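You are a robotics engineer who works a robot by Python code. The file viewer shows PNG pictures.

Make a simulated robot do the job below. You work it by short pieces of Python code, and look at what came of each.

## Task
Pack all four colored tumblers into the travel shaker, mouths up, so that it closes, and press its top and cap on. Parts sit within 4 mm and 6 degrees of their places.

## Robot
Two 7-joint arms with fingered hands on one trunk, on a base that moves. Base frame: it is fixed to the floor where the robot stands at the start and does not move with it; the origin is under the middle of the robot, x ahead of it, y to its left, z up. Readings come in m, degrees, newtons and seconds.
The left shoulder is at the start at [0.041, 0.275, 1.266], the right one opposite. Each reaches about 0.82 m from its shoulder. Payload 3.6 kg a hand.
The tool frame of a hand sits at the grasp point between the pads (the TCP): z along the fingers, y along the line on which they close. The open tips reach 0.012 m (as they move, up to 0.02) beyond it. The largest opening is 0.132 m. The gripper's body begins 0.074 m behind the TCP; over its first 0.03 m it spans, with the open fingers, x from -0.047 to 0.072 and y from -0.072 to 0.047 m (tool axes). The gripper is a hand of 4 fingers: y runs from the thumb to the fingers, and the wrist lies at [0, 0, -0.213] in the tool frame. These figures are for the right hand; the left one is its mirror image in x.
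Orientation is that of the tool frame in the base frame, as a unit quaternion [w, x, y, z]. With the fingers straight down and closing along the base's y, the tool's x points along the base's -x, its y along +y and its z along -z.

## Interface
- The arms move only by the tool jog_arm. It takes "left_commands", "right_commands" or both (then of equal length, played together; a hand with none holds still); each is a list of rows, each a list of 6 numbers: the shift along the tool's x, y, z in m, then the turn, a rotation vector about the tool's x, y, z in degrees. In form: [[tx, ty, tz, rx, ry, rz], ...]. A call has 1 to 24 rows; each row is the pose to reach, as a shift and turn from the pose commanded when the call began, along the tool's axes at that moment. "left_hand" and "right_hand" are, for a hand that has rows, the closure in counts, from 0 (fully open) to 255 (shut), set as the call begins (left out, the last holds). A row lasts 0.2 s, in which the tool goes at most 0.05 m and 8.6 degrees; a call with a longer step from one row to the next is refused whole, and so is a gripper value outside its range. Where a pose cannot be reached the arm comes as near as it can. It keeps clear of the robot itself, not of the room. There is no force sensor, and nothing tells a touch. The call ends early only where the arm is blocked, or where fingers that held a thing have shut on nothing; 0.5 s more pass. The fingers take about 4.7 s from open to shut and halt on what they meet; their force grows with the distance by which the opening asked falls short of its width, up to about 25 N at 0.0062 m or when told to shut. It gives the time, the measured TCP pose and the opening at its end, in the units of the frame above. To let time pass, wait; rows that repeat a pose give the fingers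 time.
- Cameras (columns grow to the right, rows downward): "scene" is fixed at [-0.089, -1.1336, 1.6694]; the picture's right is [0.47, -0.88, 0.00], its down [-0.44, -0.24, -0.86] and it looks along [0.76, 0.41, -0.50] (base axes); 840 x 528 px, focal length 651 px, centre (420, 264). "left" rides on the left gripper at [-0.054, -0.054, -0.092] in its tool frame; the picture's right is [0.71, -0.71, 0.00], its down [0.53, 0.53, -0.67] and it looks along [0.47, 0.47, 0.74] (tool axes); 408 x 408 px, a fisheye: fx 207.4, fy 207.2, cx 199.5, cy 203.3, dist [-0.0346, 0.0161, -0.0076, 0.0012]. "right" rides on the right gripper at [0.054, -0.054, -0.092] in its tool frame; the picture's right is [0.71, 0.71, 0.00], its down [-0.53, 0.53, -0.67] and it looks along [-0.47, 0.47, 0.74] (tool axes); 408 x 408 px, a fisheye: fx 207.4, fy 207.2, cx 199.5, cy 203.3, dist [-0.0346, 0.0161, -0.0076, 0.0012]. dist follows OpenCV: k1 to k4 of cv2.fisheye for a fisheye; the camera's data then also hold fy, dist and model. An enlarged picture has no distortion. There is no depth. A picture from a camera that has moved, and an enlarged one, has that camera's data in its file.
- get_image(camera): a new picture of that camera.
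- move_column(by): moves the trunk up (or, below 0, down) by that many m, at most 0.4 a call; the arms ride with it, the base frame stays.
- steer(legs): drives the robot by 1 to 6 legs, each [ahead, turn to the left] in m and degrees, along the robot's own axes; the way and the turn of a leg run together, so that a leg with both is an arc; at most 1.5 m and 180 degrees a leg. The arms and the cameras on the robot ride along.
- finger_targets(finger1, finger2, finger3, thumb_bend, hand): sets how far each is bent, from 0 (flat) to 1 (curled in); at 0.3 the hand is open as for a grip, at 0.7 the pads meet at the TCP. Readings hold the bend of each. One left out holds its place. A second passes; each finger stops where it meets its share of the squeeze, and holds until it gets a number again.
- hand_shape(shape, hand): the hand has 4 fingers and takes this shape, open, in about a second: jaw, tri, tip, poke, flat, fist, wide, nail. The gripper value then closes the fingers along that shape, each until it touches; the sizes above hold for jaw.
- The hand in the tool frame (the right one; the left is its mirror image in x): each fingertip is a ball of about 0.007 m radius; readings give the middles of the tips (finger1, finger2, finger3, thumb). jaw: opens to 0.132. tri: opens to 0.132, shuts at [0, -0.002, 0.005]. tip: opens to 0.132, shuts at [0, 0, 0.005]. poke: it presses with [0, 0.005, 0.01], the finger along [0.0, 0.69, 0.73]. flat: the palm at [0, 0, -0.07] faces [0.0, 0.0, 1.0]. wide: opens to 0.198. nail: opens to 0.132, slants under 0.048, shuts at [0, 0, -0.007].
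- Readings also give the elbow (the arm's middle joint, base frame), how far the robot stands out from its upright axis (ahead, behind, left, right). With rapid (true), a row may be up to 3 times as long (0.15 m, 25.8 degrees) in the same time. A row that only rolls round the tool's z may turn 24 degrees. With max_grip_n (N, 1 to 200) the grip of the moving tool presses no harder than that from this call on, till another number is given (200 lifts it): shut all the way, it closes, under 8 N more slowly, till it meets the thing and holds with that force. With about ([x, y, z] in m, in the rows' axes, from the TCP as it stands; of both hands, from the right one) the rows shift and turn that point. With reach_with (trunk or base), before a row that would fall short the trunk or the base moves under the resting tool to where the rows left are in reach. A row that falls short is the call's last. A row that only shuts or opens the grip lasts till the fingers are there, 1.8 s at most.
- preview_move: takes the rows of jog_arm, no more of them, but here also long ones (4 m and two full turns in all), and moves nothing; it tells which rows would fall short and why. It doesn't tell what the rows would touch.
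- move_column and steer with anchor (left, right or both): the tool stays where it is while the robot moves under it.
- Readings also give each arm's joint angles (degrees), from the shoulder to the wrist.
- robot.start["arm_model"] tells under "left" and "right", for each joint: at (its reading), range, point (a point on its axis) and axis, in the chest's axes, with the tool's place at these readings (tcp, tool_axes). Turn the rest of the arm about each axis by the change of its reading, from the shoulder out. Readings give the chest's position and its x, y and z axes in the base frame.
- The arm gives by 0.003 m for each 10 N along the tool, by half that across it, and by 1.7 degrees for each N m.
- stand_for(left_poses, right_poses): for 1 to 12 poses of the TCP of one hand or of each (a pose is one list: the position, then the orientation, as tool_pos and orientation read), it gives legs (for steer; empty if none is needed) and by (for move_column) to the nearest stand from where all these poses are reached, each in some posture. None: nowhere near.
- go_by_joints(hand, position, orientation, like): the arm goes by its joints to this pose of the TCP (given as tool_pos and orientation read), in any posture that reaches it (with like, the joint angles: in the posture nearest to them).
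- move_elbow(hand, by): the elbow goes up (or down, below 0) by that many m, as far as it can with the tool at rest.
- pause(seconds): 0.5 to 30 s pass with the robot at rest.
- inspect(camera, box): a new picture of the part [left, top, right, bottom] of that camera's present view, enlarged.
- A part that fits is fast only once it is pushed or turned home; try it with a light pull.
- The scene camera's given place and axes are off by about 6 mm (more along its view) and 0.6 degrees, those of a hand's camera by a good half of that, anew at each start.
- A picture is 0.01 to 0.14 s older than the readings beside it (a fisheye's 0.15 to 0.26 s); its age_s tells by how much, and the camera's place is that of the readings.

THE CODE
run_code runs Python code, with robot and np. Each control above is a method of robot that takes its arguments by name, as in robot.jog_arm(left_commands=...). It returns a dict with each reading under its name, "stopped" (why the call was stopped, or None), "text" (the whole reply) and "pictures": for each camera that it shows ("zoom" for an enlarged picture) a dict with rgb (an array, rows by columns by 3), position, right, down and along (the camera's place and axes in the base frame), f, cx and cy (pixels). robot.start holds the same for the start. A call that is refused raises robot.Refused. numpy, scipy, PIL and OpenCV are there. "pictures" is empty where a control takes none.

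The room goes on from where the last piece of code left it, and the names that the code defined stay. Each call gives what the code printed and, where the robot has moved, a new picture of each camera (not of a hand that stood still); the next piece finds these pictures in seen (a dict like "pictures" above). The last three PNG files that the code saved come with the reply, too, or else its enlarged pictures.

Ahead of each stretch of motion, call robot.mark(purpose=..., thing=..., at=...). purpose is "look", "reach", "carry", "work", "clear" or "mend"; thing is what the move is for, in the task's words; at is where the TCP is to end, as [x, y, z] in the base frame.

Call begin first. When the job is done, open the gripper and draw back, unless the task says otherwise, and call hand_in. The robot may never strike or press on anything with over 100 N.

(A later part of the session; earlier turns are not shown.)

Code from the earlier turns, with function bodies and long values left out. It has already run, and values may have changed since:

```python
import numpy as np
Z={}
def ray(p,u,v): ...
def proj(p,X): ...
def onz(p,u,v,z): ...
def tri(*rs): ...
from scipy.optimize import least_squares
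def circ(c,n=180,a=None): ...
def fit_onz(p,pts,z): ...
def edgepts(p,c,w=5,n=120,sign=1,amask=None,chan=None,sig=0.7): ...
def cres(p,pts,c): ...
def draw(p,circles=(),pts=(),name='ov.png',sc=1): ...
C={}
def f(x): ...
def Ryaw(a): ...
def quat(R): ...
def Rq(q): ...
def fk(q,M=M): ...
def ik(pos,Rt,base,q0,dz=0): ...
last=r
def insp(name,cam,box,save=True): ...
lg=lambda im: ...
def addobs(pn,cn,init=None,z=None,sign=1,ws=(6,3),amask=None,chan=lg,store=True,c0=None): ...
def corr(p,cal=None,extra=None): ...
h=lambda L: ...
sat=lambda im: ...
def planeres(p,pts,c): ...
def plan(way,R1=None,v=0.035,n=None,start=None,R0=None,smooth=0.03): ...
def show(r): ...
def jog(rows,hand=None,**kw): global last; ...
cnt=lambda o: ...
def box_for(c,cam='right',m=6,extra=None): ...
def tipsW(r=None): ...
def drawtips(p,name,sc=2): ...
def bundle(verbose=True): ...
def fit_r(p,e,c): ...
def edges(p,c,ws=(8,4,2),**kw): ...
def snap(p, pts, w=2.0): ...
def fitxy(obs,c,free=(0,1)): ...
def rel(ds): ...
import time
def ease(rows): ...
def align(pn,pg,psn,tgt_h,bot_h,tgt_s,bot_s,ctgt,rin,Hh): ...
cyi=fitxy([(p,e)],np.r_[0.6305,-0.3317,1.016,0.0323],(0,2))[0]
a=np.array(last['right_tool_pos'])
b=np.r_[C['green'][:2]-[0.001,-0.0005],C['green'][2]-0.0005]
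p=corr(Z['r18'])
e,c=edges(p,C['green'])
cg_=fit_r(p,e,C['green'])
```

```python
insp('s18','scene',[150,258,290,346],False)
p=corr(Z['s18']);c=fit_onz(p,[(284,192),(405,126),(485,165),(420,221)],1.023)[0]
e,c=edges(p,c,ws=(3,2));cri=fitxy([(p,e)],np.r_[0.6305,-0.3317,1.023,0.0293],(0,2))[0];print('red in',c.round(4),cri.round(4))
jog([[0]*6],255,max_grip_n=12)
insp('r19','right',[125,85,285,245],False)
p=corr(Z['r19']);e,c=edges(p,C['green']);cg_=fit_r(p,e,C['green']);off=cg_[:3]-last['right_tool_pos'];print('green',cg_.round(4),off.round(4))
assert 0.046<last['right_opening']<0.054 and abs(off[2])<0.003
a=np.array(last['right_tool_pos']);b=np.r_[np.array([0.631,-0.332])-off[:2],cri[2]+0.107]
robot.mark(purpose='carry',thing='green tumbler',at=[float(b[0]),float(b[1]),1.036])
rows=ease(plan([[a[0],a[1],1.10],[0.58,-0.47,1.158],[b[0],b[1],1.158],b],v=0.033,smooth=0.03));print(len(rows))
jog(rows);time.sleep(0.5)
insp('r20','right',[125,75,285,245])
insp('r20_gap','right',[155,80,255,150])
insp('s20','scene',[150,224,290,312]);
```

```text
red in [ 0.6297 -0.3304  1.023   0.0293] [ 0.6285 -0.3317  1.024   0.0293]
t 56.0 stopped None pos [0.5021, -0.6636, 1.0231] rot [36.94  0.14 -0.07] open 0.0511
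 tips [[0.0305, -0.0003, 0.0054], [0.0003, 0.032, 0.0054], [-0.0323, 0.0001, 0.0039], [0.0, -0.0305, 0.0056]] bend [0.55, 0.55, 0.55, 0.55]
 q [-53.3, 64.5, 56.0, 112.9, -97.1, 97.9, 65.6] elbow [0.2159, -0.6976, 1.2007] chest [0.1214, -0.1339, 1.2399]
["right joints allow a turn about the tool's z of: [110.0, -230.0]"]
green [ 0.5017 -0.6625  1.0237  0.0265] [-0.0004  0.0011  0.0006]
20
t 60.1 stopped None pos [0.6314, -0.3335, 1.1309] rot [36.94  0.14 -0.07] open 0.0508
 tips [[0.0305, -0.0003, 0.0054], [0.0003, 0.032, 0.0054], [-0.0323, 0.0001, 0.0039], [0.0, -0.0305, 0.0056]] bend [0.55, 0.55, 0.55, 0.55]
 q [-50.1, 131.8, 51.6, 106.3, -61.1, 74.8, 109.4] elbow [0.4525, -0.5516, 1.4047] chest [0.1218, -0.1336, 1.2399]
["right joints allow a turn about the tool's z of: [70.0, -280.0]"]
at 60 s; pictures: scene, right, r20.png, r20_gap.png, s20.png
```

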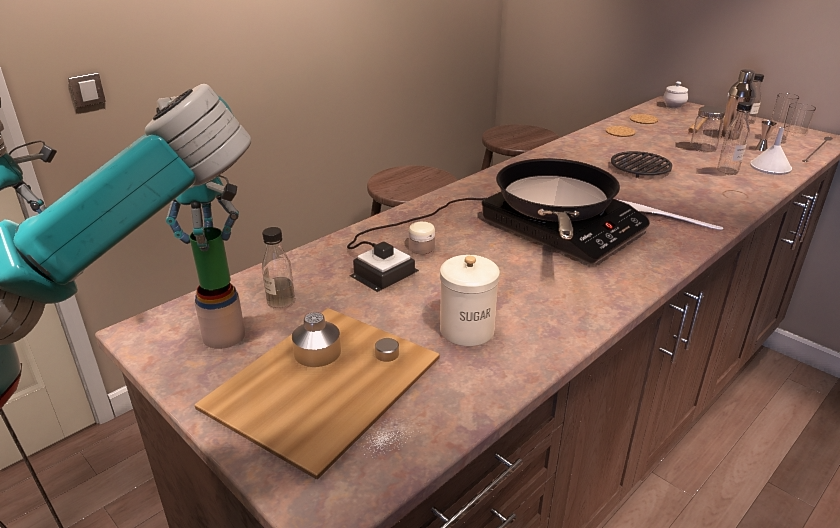

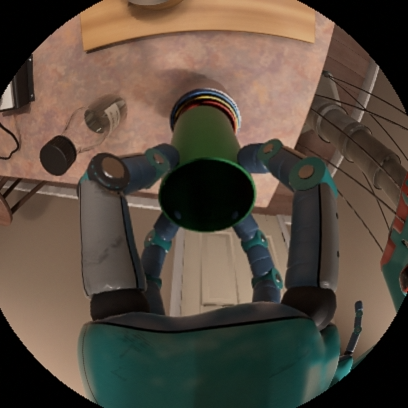

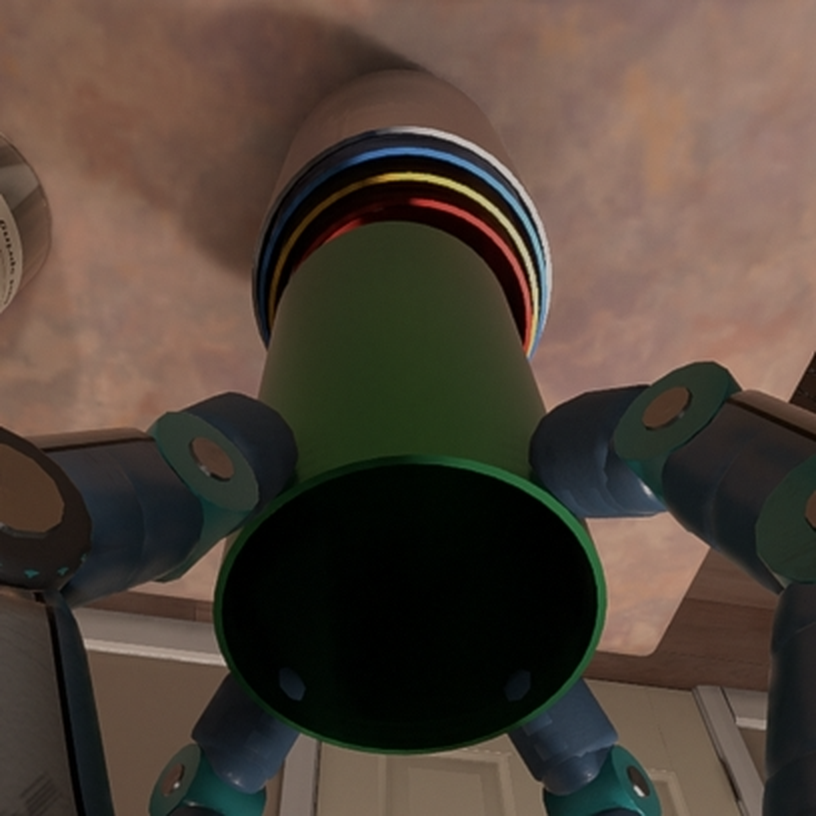

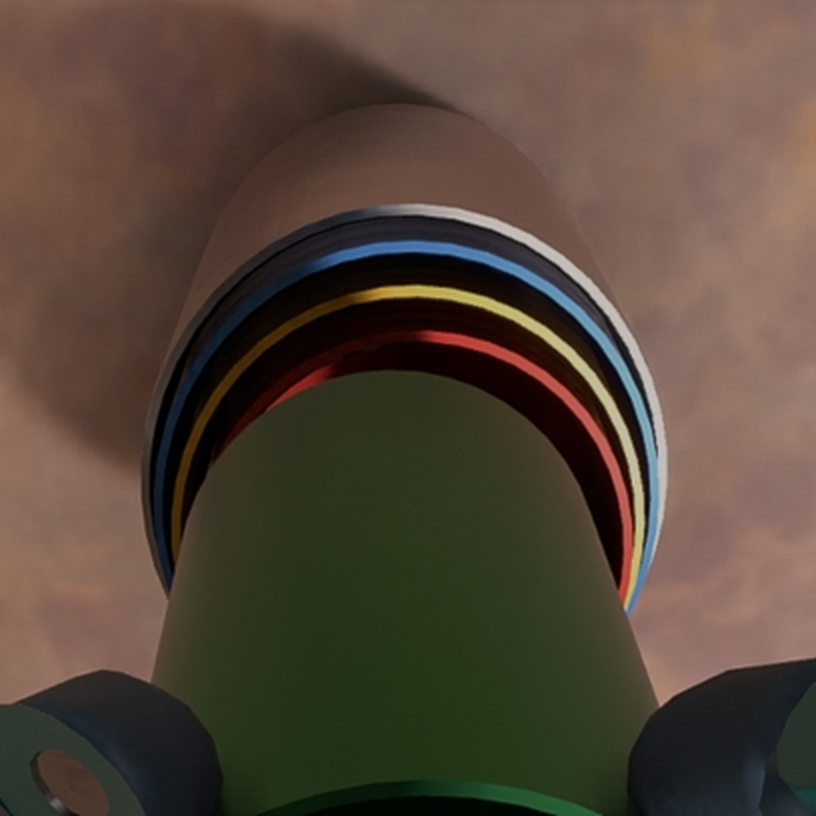

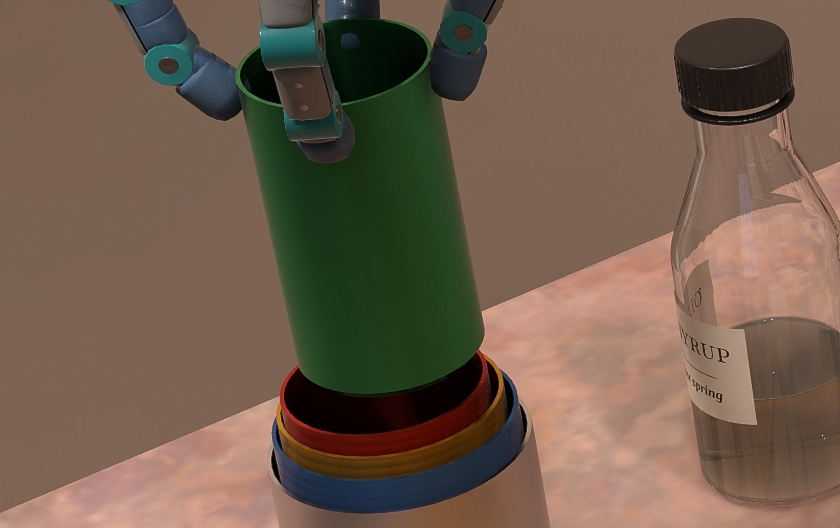

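```python
d=align('r20','r20_gap','s20',[(345,354),(410,342),(470,349),(530,376),(580,422),(612,480),(623,540),(621,580)],
 [(220,460),(250,424),(290,398),(340,376),(395,370),(450,379),(500,401),(540,432),(565,463)],
 [(285,400),(305,424),(355,433),(410,426),(460,404),(483,376),(480,358)],[(302,372),(325,387),(365,393),(410,387),(455,369),(480,345)],cri,0.0264,0.097)
```

```text
rim [ 0.6319 -0.3329  1.1325  0.0264]
hand: tgt [ 0.6294 -0.3315  1.024   0.0293] 0.04 bottom [ 0.6324 -0.3334  1.0355  0.0276] 0.03 d [ -3.    1.9 -11.4]
both: tgt [ 0.6293 -0.3313  1.0235  0.0293] 0.08 bottom [ 0.6324 -0.3335  1.0357  0.0276] 0.05 d [ -3.1   2.2 -12.2]
scene: d [ -3.3   2.3 -12.2]
at 60 s; pictures: a.png
```

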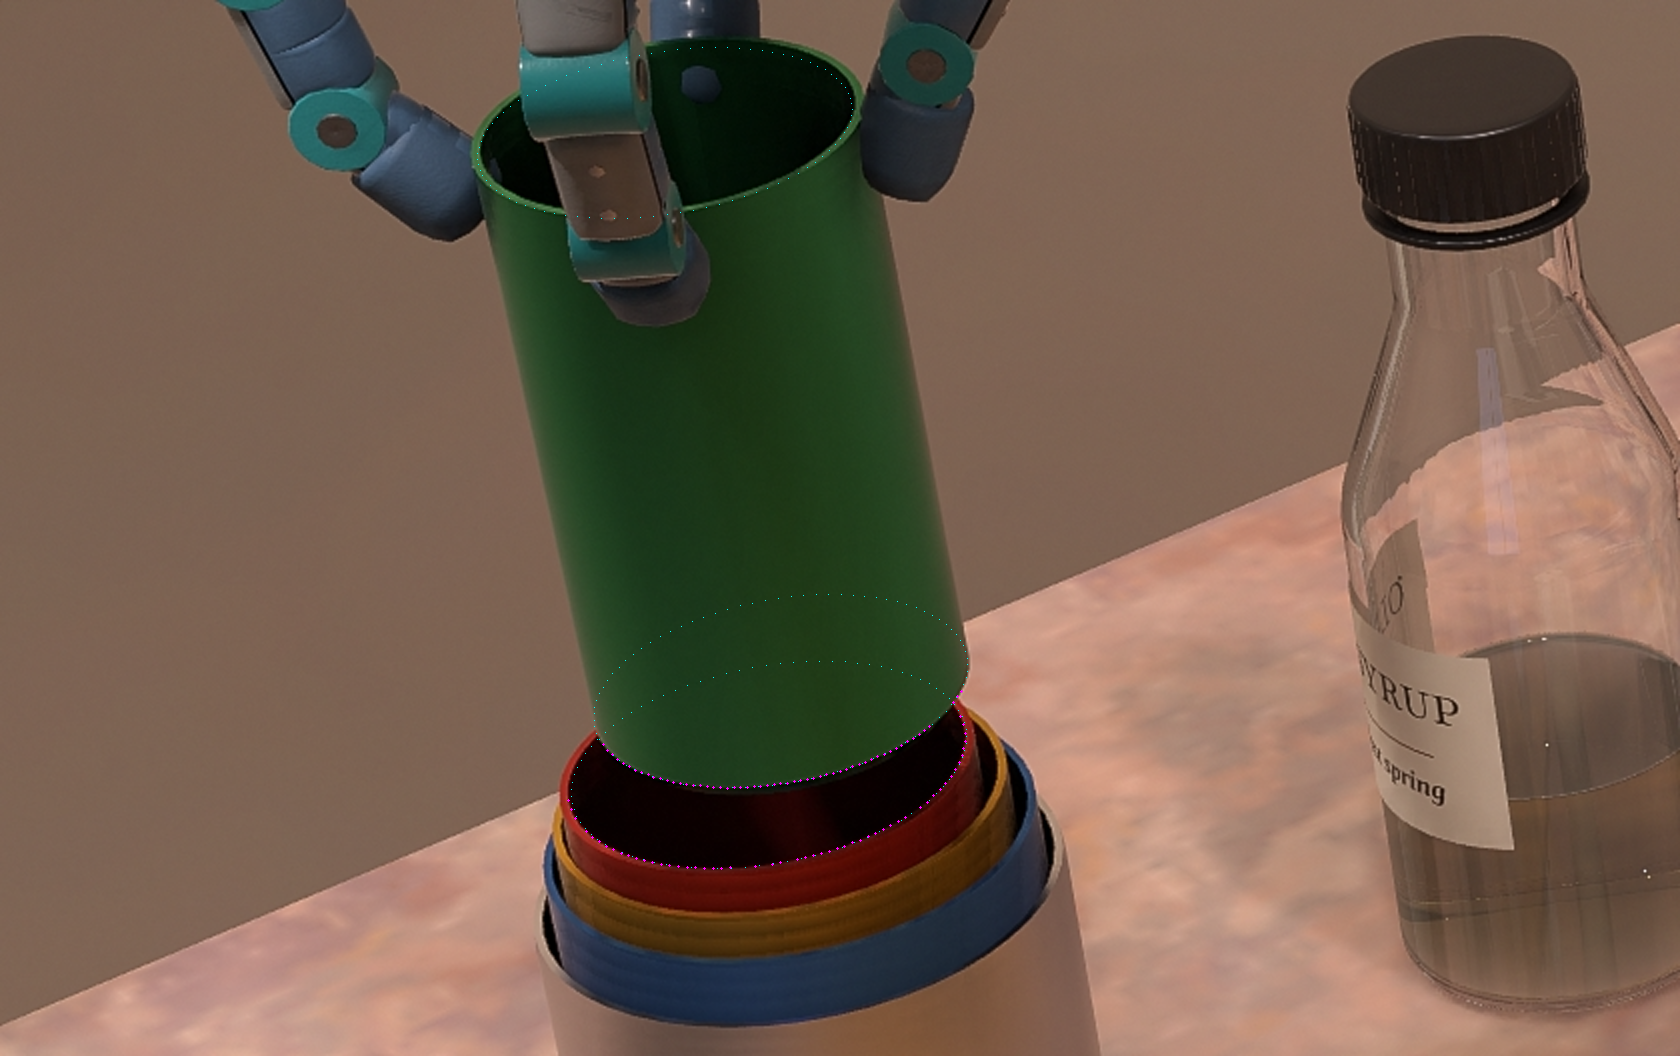

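```python
jog(rel([[-0.0029,0.002,-z] for z in (0.001,0.004,0.008,0.012,0.017,0.025,0.036,0.049,0.062,0.073,0.082,0.089,0.093,0.0946)]))
insp('s21','scene',[150,254,290,342]);
```

```text
t 63.4 stopped None pos [0.6281, -0.3319, 1.0341] rot [36.83  0.11  0.04] open 0.0513
 tips [[0.0305, -0.0003, 0.0054], [0.0003, 0.032, 0.0054], [-0.0323, 0.0001, 0.0039], [0.0, -0.0305, 0.0056]] bend [0.55, 0.55, 0.55, 0.55]
 q [-58.2, 137.4, 43.4, 109.6, -65.9, 56.9, 111.8] elbow [0.479, -0.5312, 1.3994] chest [0.1219, -0.1336, 1.2412]
["right joints allow a turn about the tool's z of: [60.0, -280.0]"]
at 63 s; pictures: scene, right, s21.png
```

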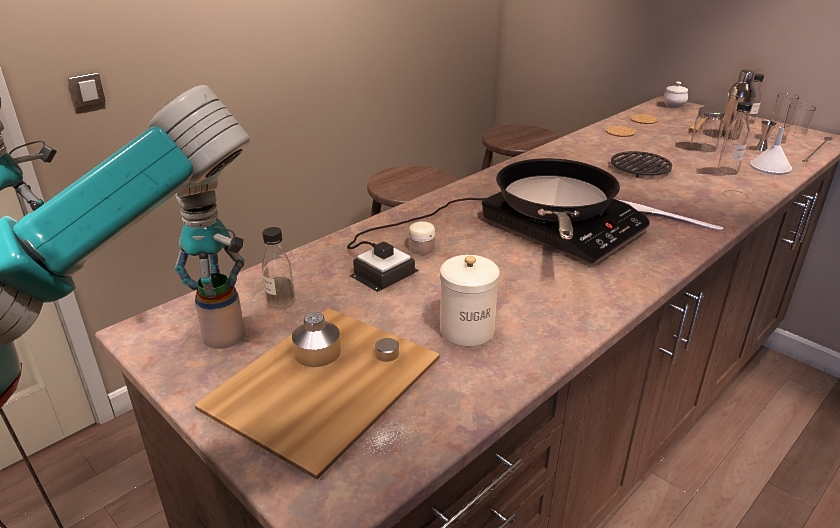

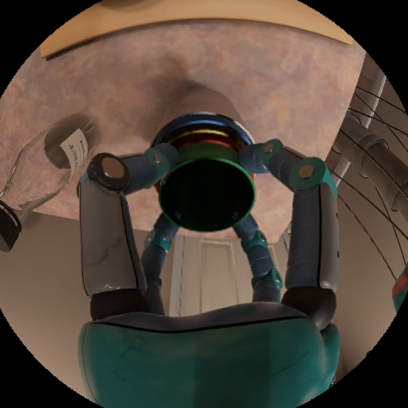

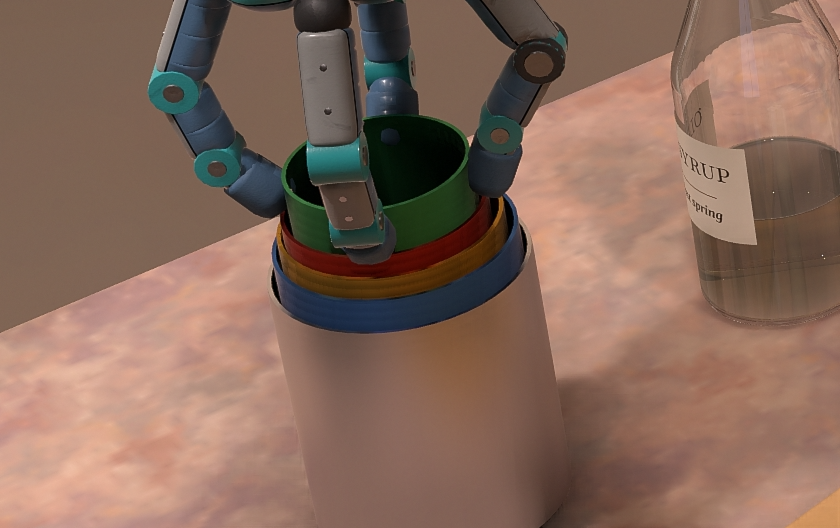

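```python
robot.mark(purpose='clear',thing='green tumbler',at=[0.628,-0.332,1.037])
jog(rel([[0,0,0],[0,0,0.0005],[0,0,0.002]]),cnt(0.112))
assert last['right_opening']>0.066
a=np.array(last['right_tool_pos']);b=np.r_[C['shoulder'][:2]-[0.0008,-0.0003],0.9565]
robot.mark(purpose='reach',thing='shaker top',at=[float(x) for x in b])
jog(ease(plan([[a[0],a[1],1.075],[0.652,-0.465,1.07],[b[0],b[1],1.03],b],v=0.03,smooth=0.02)))
insp('r22','right',[115,85,295,265])
insp('s22','scene',[260,290,400,378])
insp('s22b','scene',[150,254,290,342]);
```

```text
t 65.7 stopped None pos [0.6281, -0.331, 1.0373] rot [36.83  0.14 -0.07] open 0.1116
 tips [[0.0618, 0.0002, 0.0047], [-0.0004, 0.0631, 0.0064], [-0.0626, -0.0002, 0.0053], [0.0001, -0.0621, 0.0049]] bend [0.36, 0.36, 0.36, 0.36]
 q [-58.0, 137.4, 43.5, 109.4, -65.6, 57.3, 111.6] elbow [0.4739, -0.531, 1.3968] chest [0.1218, -0.1336, 1.2412]
["right joints allow a turn about the tool's z of: [60.0, -280.0]"]
t 69.0 stopped None pos [0.6622, -0.5275, 0.9552] rot [36.72  0.14 -0.07] open 0.1116
 tips [[0.0618, 0.0002, 0.0047], [-0.0004, 0.0631, 0.0064], [-0.0626, -0.0002, 0.0053], [0.0001, -0.0621, 0.0049]] bend [0.36, 0.36, 0.36, 0.36]
 q [-61.4, 129.8, 17.5, 93.1, -53.1, 42.7, 72.6] elbow [0.4588, -0.5757, 1.3707] chest [0.1217, -0.1336, 1.2413]
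["right joints allow a turn about the tool's z of: [120.0, -240.0]"]
at 69 s; pictures: scene, right, r22.png, s22.png, s22b.png
```

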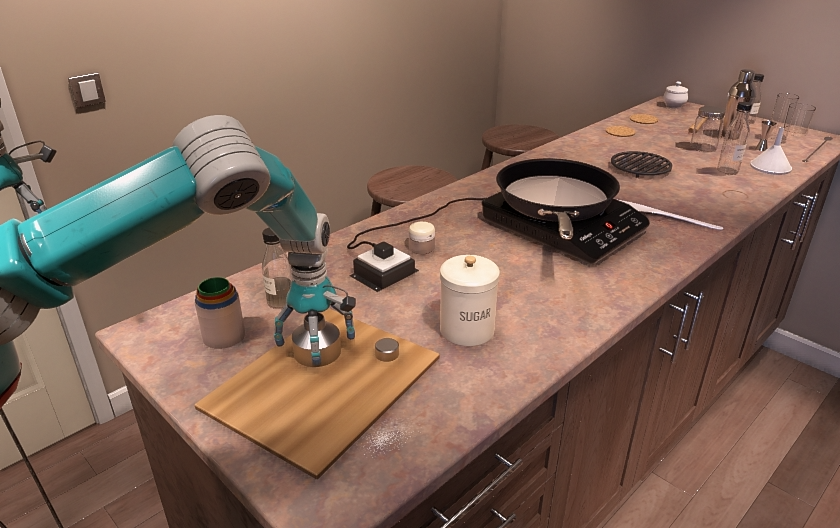

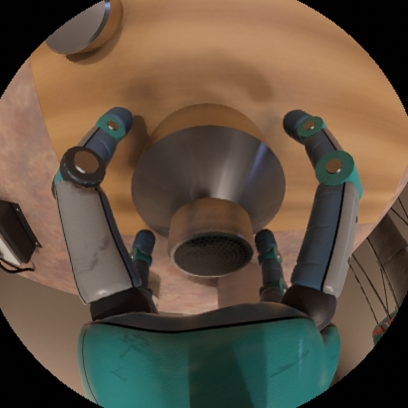

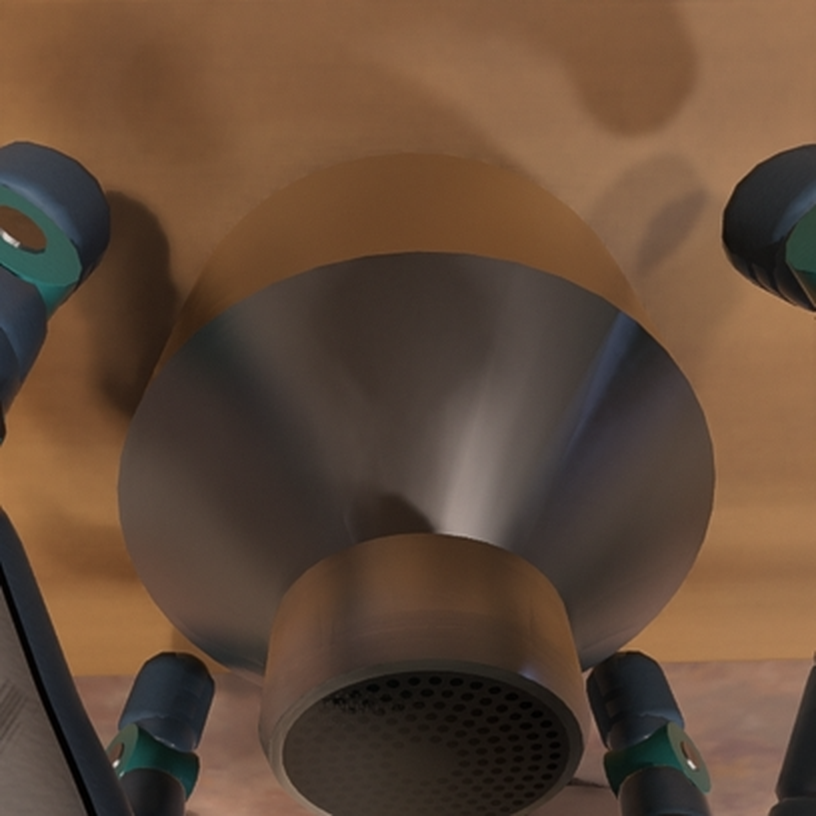

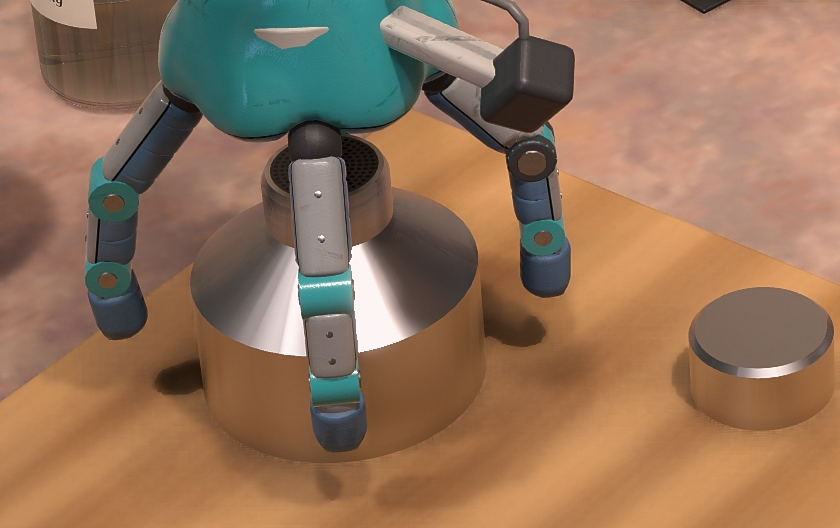

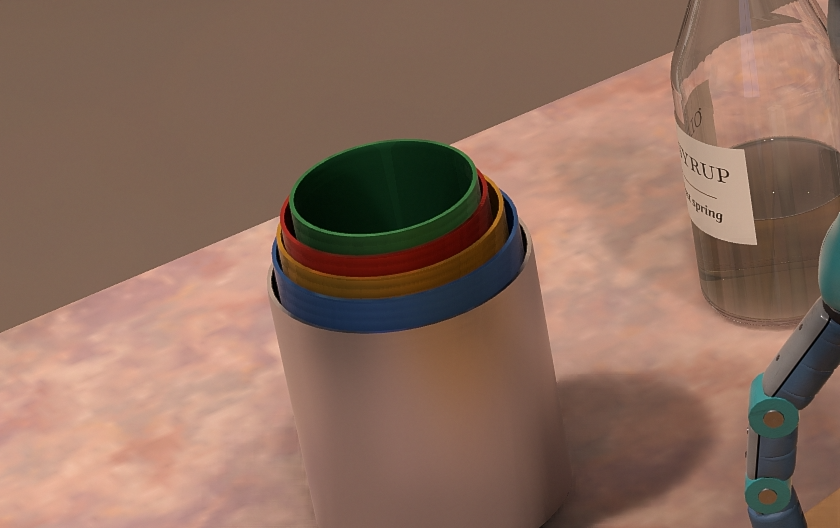

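```python
p=corr(Z['r22'])
e,c=edges(p,fit_onz(p,h([(118,485),(420,251),(715,475),(200,650),(650,630)]),C['shoulder'][2])[0],ws=(3,2),chan=sat,amask=lambda u,v:v<320);csh=fit_r(p,e,C['shoulder']);print(csh.round(4),(csh[:3]-last['right_tool_pos']).round(4))
o=csh[:3]-last['right_tool_pos']
jog(rel([[o[0],o[1],0]]*6),255,max_grip_n=20)
insp('r23','right',[115,90,295,280])
insp('s23','scene',[260,290,400,378]);
```

```text
[ 0.6624 -0.53    0.9614  0.0426] [ 0.0002 -0.0025  0.0062]
t 70.7 stopped None pos [0.6622, -0.5303, 0.9571] rot [36.94  0.14 -0.07] open 0.0857
 tips [[0.0508, 0.0002, 0.0053], [0.0007, 0.0493, 0.0051], [-0.0477, 0.0004, 0.0041], [0.0005, -0.0481, 0.005]] bend [0.44, 0.44, 0.45, 0.44]
 q [-61.5, 129.6, 17.4, 92.9, -53.1, 42.8, 72.2] elbow [0.4589, -0.5796, 1.3703] chest [0.1218, -0.1336, 1.2413]
["right joints allow a turn about the tool's z of: [120.0, -240.0]"]
at 71 s; pictures: scene, right, r23.png, s23.png
```

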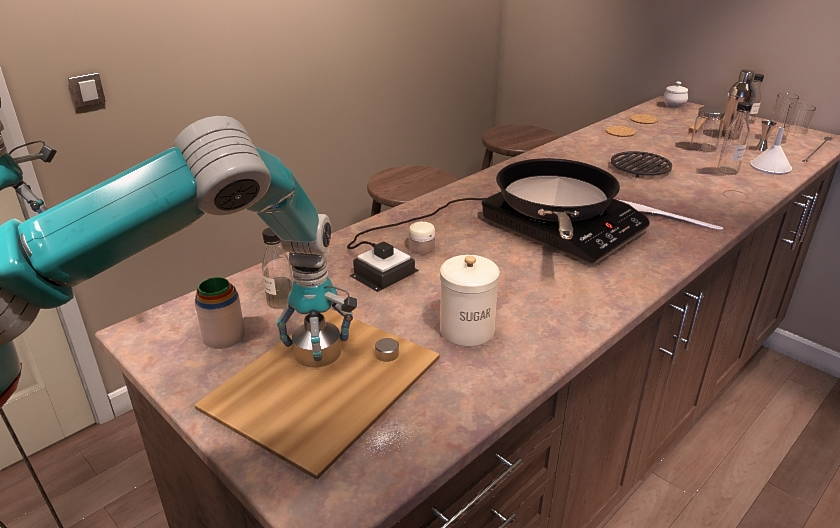

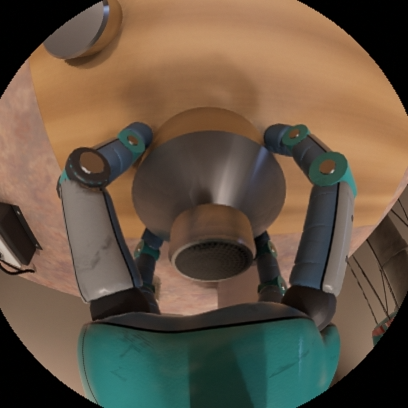

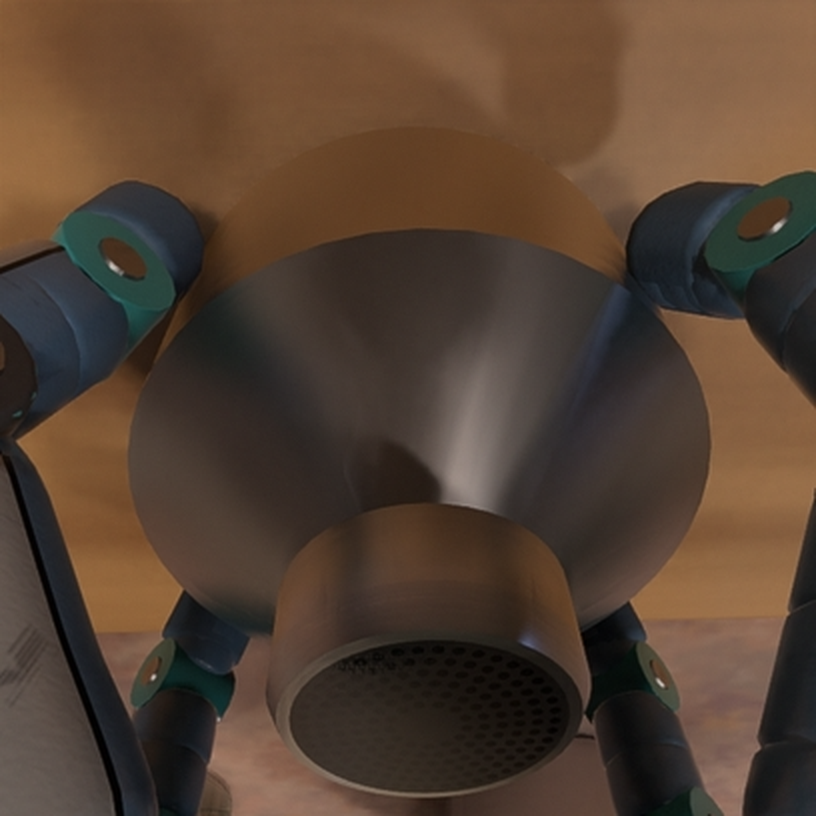

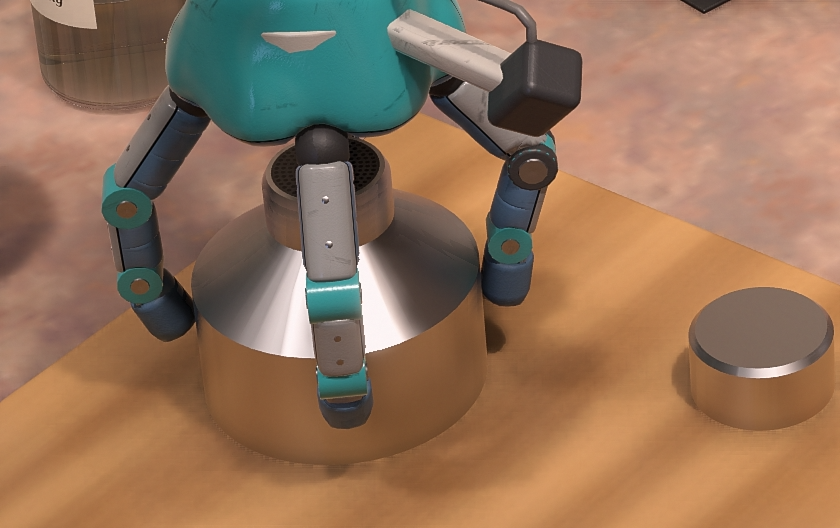

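```python
insp('r23b','right',[115,90,295,280],False)
p=corr(Z['r23b'])
e,c=edges(p,fit_onz(p,h([(128,455),(420,229),(711,445),(190,595),(650,585)]),C['shoulder'][2])[0],ws=(4,2),chan=sat,amask=lambda u,v:v<290);csh=fit_r(p,e,C['shoulder']);off=csh[:3]-last['right_tool_pos'];print(csh.round(4),off.round(4))
ps=corr(Z['s22']);print('skirt bottom',fitxy([(ps,snap(ps,[(215,420),(250,449),(300,461),(380,456),(430,438),(470,405)]))],np.r_[C['shoulder'][:2],0.922,0.0426],(2,)))
a=np.array(last['right_tool_pos']);b=np.r_[np.array([0.6303,-0.3316])-off[:2],1.056]
robot.mark(purpose='carry',thing='shaker top',at=[float(b[0]),float(b[1]),1.035])
rows=ease(plan([[a[0],a[1],1.02],[0.648,-0.445,1.095],[b[0],b[1],1.095],b],v=0.025,smooth=0.02));print(len(rows))
jog(rows);time.sleep(0.5)
insp('r24','right',[115,90,295,280])
insp('r24_gap','right',[150,80,265,160])
insp('s24','scene',[150,240,290,328]);
```

```text
[ 0.6611 -0.5307  0.961   0.0426] [-0.0011 -0.0004  0.0039]
skirt bottom (array([ 0.66284153, -0.52893037,  0.9212772 ,  0.0426    ]), np.float64(0.07))
19
t 74.7 stopped None pos [0.6326, -0.3315, 1.0566] rot [36.83  0.11  0.04] open 0.0774
 tips [[0.0473, 0.0005, 0.0049], [-0.0007, 0.0476, 0.0045], [-0.0451, -0.0001, 0.0047], [0.0007, -0.0436, 0.0051]] bend [0.46, 0.45, 0.47, 0.47]
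 q [-47.8, 140.9, 32.7, 108.9, -57.8, 55.0, 106.6] elbow [0.4681, -0.5145, 1.4242] chest [0.1219, -0.1335, 1.2414]
["right joints allow a turn about the tool's z of: [70.0, -280.0]"]
at 75 s; pictures: scene, right, r24.png, r24_gap.png, s24.png
```

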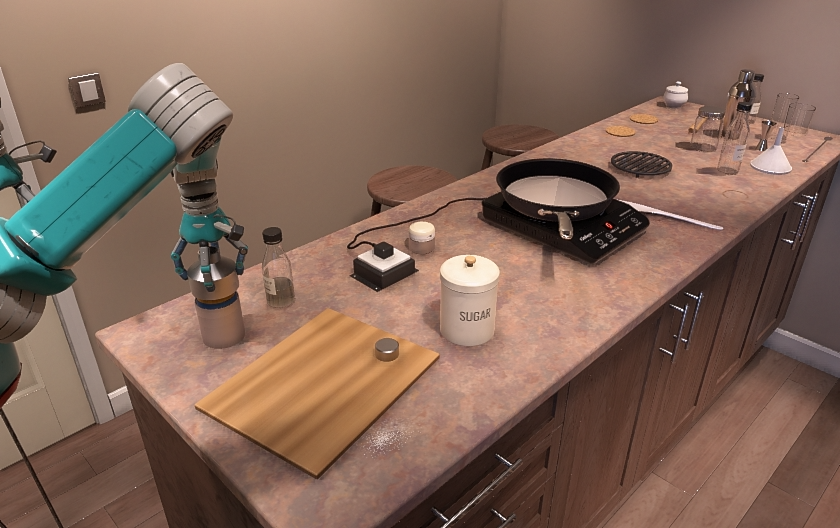

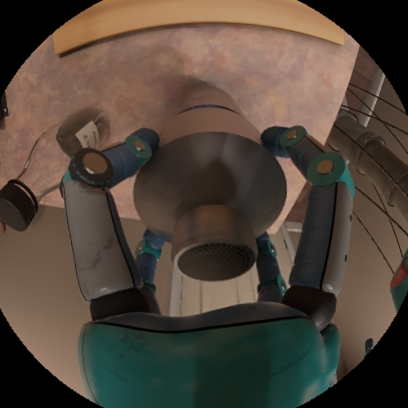

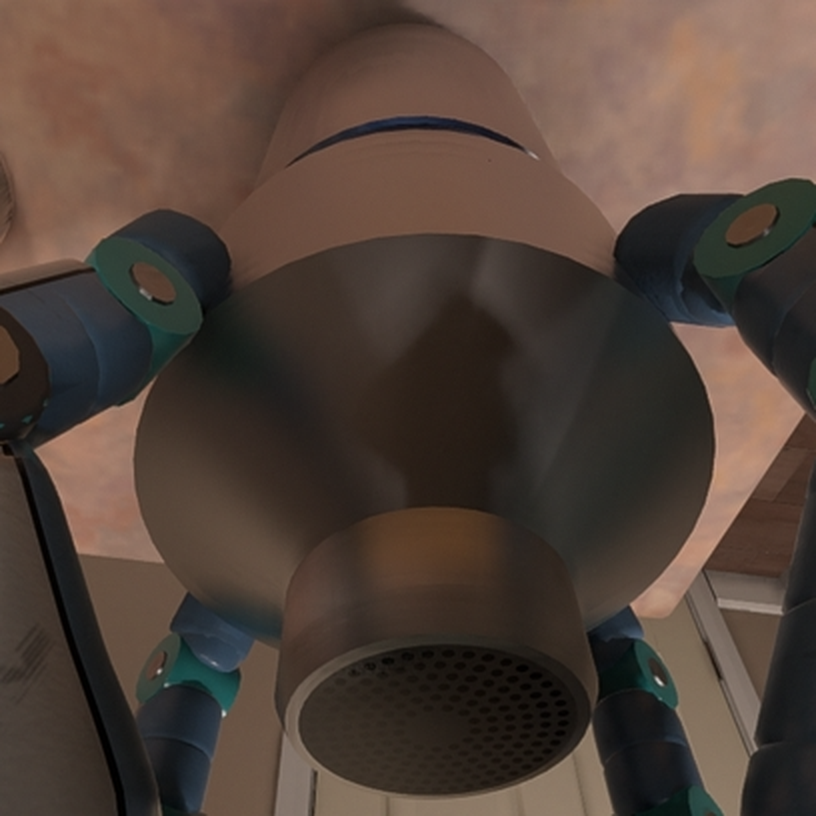

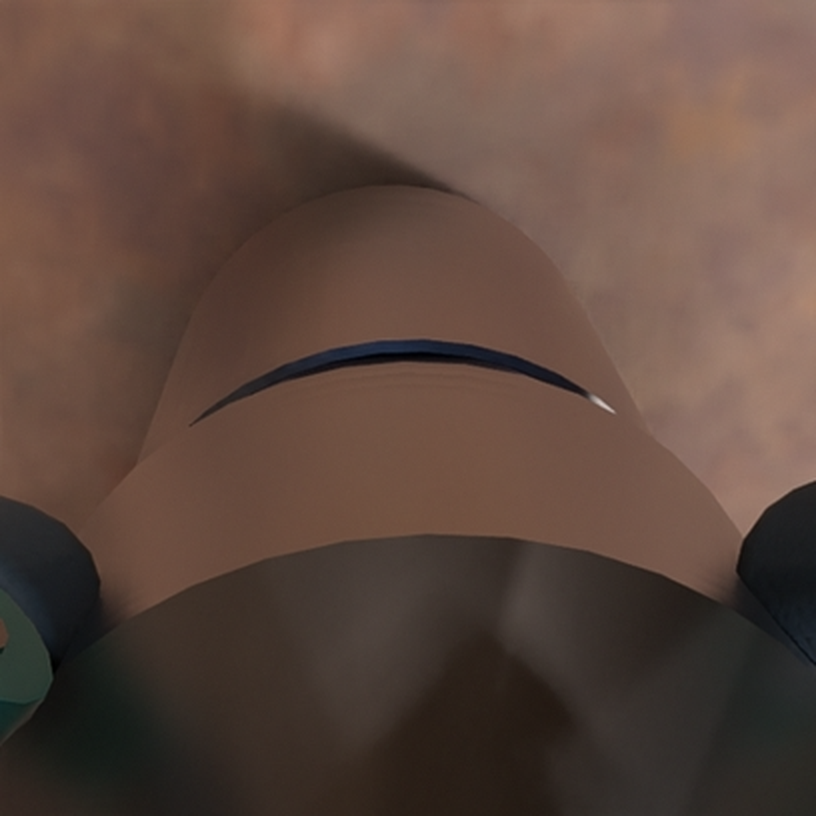

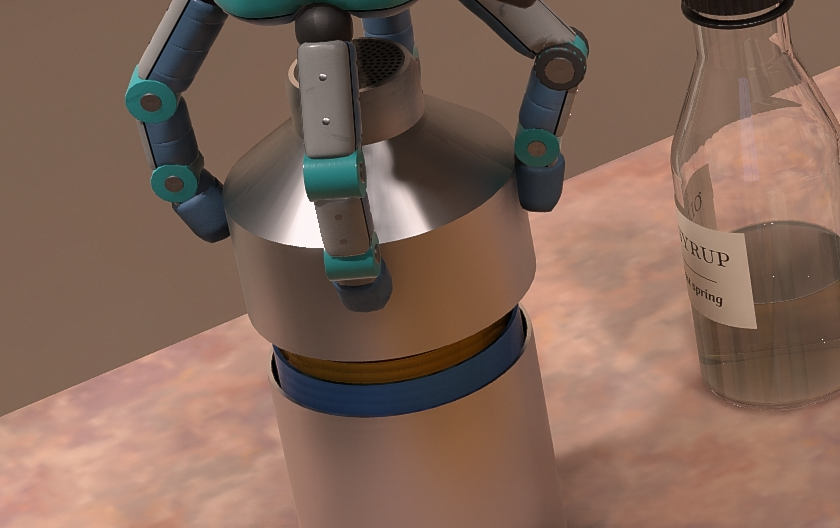

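```python
p=corr(Z['r24_gap']);ps=corr(Z['s24']);p2=corr(Z['r24'])
es=snap(p,h([(205,411),(250,382),(320,352),(400,340),(460,343),(520,359),(580,387)]),1.5)
eb=snap(p,h([(215,411),(270,386),(340,367),(410,362),(480,366),(540,381),(585,398)]),1.5)
ss=snap(ps,[(285,396),(320,412),(370,417),(430,408),(480,388),(515,362)],1.5)
sb=snap(ps,[(276,347),(310,358),(360,361),(420,353),(470,335),(515,307)],1.5)
t=fitxy([(p,es)],np.r_[C['shaker'][:3],0.0395]);print('shaker hand',t)
print('shaker scene',fitxy([(ps,ss)],C['shaker']))
e,c=edges(p2,fit_onz(p2,h([(134,460),(425,234),(715,450),(190,595),(650,590)]),1.061)[0],ws=(3,2),chan=lambda im:im[...,0],sign=0,amask=lambda u,v:v<290);sh_=fit_r(p2,e,np.r_[c[:3],0.0426]);print('shoulder',sh_.round(4))
e2,c=edges(p2,fit_onz(p2,h([(299,720),(437,646),(577,715),(440,794)]),sh_[2]+0.038)[0],ws=(2,1.5));st_=fit_r(p2,e2,np.r_[c[:3],0.016]);print('strainer',c.round(4),st_.round(4))
print('bottom hand',fitxy([(p,eb)],np.r_[sh_[:2],sh_[2]-0.0398,0.0426]))
b2=fitxy([(p,eb),(ps,sb)],np.r_[sh_[:2],sh_[2]-0.0398,0.0426],(0,1,2));print('bottom both',b2)
print('bottom scene',fitxy([(ps,sb)],b2[0]))
draw(ps,[sh_,st_,b2[0],t[0]],[ss,sb],name='a.png',sc=2)
```

```text
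shaker hand (array([ 0.63091762, -0.33254584,  1.00087065,  0.0395    ]), np.float64(0.06))
shaker scene (array([ 0.62957712, -0.33249637,  1.00087065,  0.03825018]), np.float64(0.14))
shoulder [ 0.6315 -0.3332  1.0622  0.0426]
strainer [ 0.6312 -0.3349  1.1002  0.0154] [ 0.6314 -0.3322  1.0985  0.016 ]
bottom hand (array([ 0.63154805, -0.3332412 ,  1.02238557,  0.0426    ]), np.float64(0.05))
bottom both (array([ 0.63127325, -0.33352546,  1.0236087 ,  0.0426    ]), np.float64(0.17))
bottom scene (array([ 0.6308818 , -0.33314448,  1.0236087 ,  0.0426    ]), np.float64(0.05))
at 75 s; pictures: a.png
```

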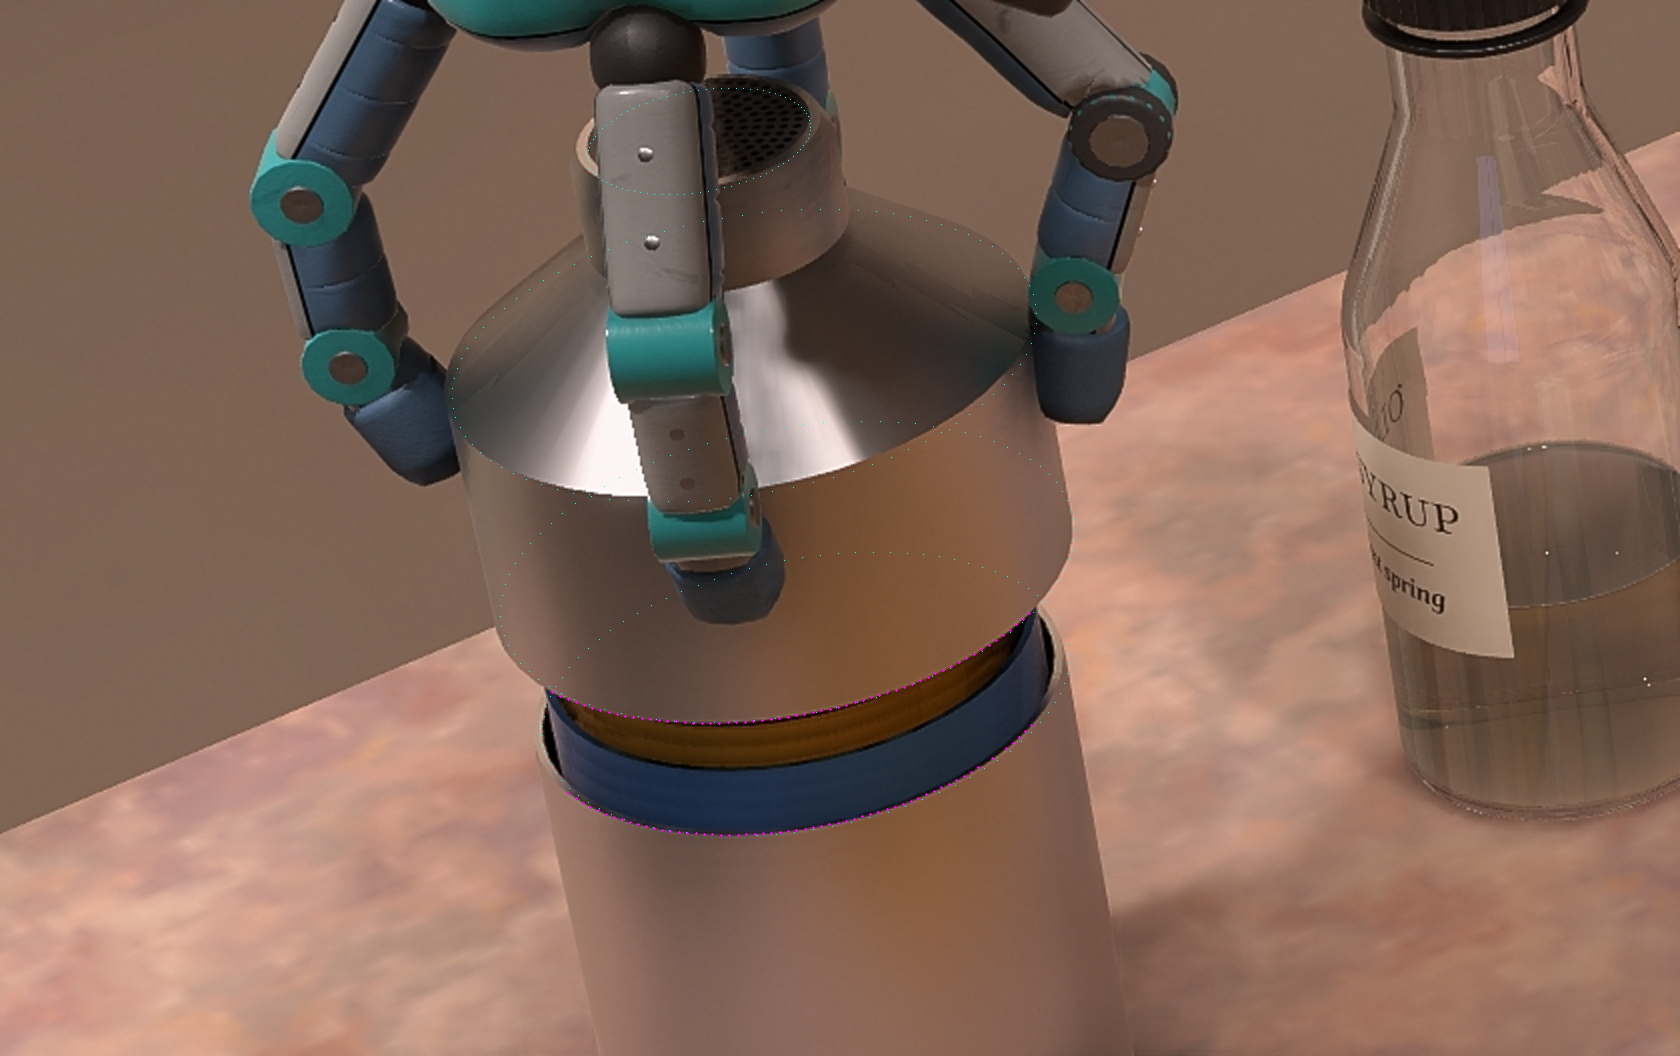

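```python
robot.mark(purpose='work',thing='press the shaker top on',at=[0.632,-0.331,1.022])
jog(rel([[-0.0006,0.0008,-z] for z in (0.004,0.01,0.016,0.02,0.023,0.026,0.029,0.031)]))
insp('r25','right',[115,90,295,280])
insp('s25','scene',[150,262,290,350]);
```

```text
t 76.6 stopped None pos [0.6318, -0.3313, 1.0292] rot [36.98  0.47 -0.69] open 0.0772
 tips [[0.0473, 0.0005, 0.0049], [-0.0007, 0.0476, 0.0045], [-0.0457, 0.0009, 0.0046], [0.0007, -0.0436, 0.0051]] bend [0.46, 0.45, 0.47, 0.47]
 q [-51.7, 144.0, 32.0, 108.8, -59.0, 50.1, 107.9] elbow [0.4777, -0.4979, 1.419] chest [0.1207, -0.1329, 1.2413]
["right joints allow a turn about the tool's z of: [60.0, -280.0]"]
at 77 s; pictures: scene, right, r25.png, s25.png
```

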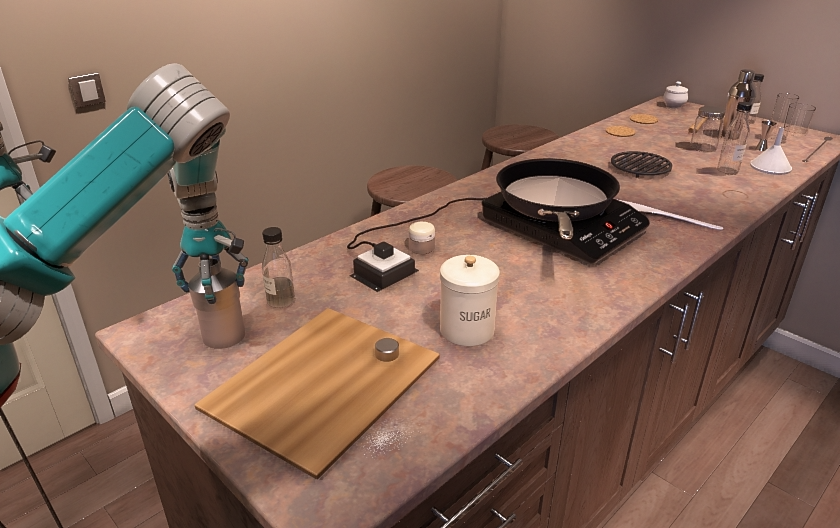

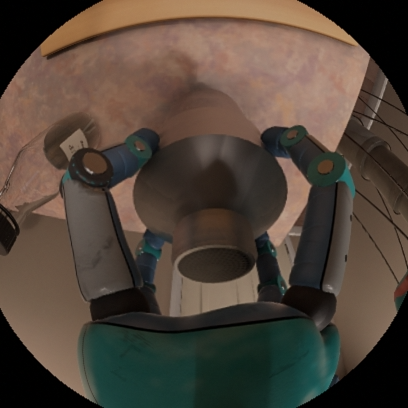

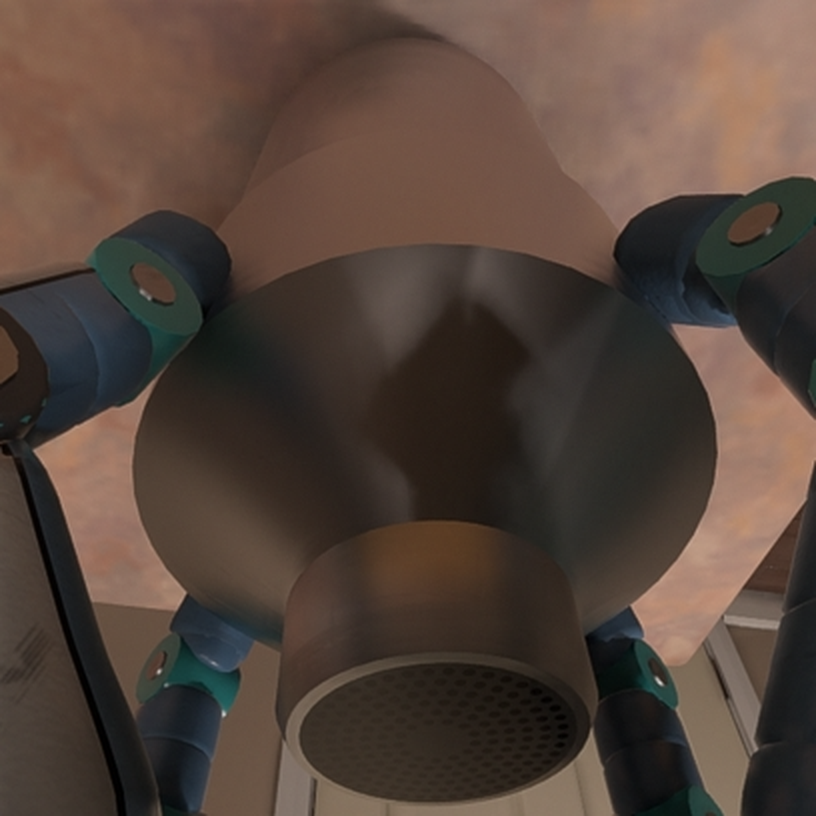

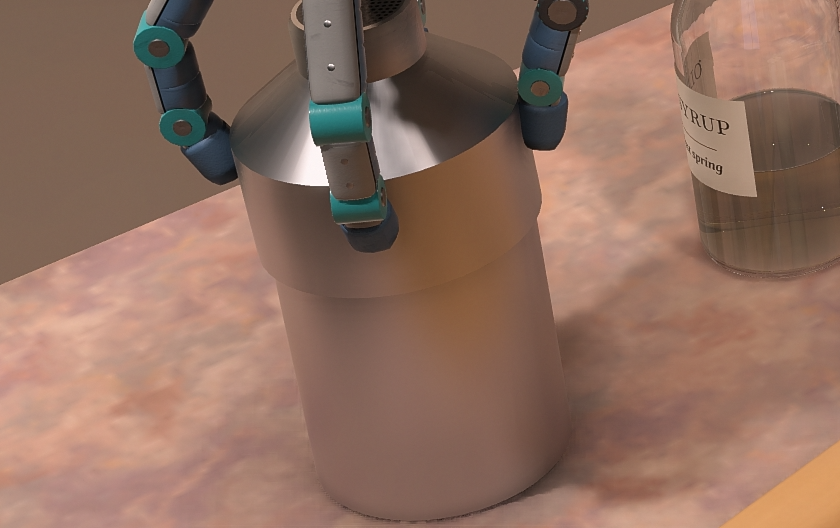

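```python
def tres(p,pts,X,n,hh,r):
    d=((pts[:,0]-p['cx'])/p['f'])[:,None]*p['right']+((pts[:,1]-p['cy'])/p['f'])[:,None]*p['down']+p['along']
    c=X+hh*n;t=((c-p['position'])@n)/(d@n);Q=p['position']+d*t[:,None]
    return (np.linalg.norm(Q-c,axis=1)-r)*1000
def fitbody(obs,X0):
    def f(x):
        n=np.r_[x[3:5],1];n/=np.linalg.norm(n)
        return np.concatenate([tres(p,e,x[:3],n,hh,r) for p,e,hh,r in obs])
    r=least_squares(f,np.r_[X0,0,0],x_scale=0.001,loss='soft_l1',f_scale=0.15)
    return r.x[:3].round(4),np.degrees(r.x[3:]).round(2),np.median(abs(r.fun)).round(2)
def topobs(pn,shp,stp):
    p=corr(Z[pn]);z=Z[pn]['tcp'][2]+0.006
    e,c=edges(p,fit_onz(p,h(shp),z)[0],ws=(2,1.5),chan=lambda im:im[...,0],sign=0,amask=lambda u,v:v<290)
    e2,c2=edges(p,fit_onz(p,h(stp),z+0.038)[0],ws=(2,1.5))
    return [(p,e,0,0.0426),(p,e2,0.0378,0.0157)],c[:3]
o,c=topobs('r23',[(128,455),(420,229),(711,445),(190,595),(650,585)],[(290,718),(428,640),(569,712),(430,792)]);print('on board',fitbody(o,c))
o,c=topobs('r24',[(134,460),(425,234),(715,450),(190,595),(650,590)],[(299,720),(437,646),(577,715),(440,794)]);print('hover',fitbody(o,c))
o,c=topobs('r25',[(133,465),(425,244),(717,455),(190,598),(650,595)],[(299,735),(437,663),(576,730),(440,801)]);print('now',fitbody(o,c))
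ps=corr(Z['s25'])
s1=snap(ps,[(240,160),(265,176),(300,184),(325,186)]);s2=snap(ps,[(383,180),(430,167),(470,148),(500,125)]);s3=snap(ps,[(280,283),(320,295),(370,297),(430,288),(480,269),(520,241)])
s4=snap(ps,[(232,135),(233,122),(240,108)]);s5=snap(ps,[(500,55),(515,68),(521,82)])
print('scene',fitbody([(ps,s1,0,0.0426),(ps,s2,0,0.0426),(ps,s3,-0.0398,0.0426)],c))
print('scene level',fitxy([(ps,s1),(ps,s2)],np.r_[0.6305,-0.3315,1.038,0.0426],(0,2)),fitxy([(ps,s3)],np.r_[0.6305,-0.3315,1.0,0.0426],(0,2)))
p=corr(Z['r25']);print('shaker base now',fitxy([(p,snap(p,h([(300,90),(345,53),(405,37),(460,48),(510,85)])))],np.r_[0.63,-0.33,0.9113,0.0395]))
p=corr(Z['r24']);print('shaker base before',fitxy([(p,snap(p,h([(300,80),(345,39),(405,22),(460,38),(505,75)])))],np.r_[0.63,-0.33,0.9113,0.0395]))
draw(ps,[np.r_[C['shaker'][:3],0.0395],np.r_[C['shaker'][:2],0.9113,0.0395],np.r_[C['shaker'][:2],0.998,0.0426],np.r_[C['shaker'][:2],1.0378,0.0426]],[s1,s2,s3],name='a.png',sc=2)
```

```text
on board (array([ 0.6609, -0.5309,  0.9608]), array([ 0.16, -0.48]), np.float64(0.09))
hover (array([ 0.6314, -0.333 ,  1.0614]), array([-0.14, -0.3 ]), np.float64(0.1))
now (array([ 0.6291, -0.3298,  1.0359]), array([-0.21,  1.93]), np.float64(0.07))
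scene (array([ 0.6279, -0.3324,  1.0399]), array([-0.05,  2.23]), np.float64(0.06))
scene level (array([ 0.62669829, -0.3315    ,  1.04107186,  0.0426    ]), np.float64(0.18)) (array([ 0.62809217, -0.3315    ,  1.00000706,  0.0426    ]), np.float64(0.12))
shaker base now (array([ 0.62868288, -0.3323195 ,  0.9113    ,  0.0395    ]), np.float64(0.18))
shaker base before (array([ 0.6303281 , -0.33214015,  0.9113    ,  0.0395    ]), np.float64(0.1))
at 77 s; pictures: a.png
```

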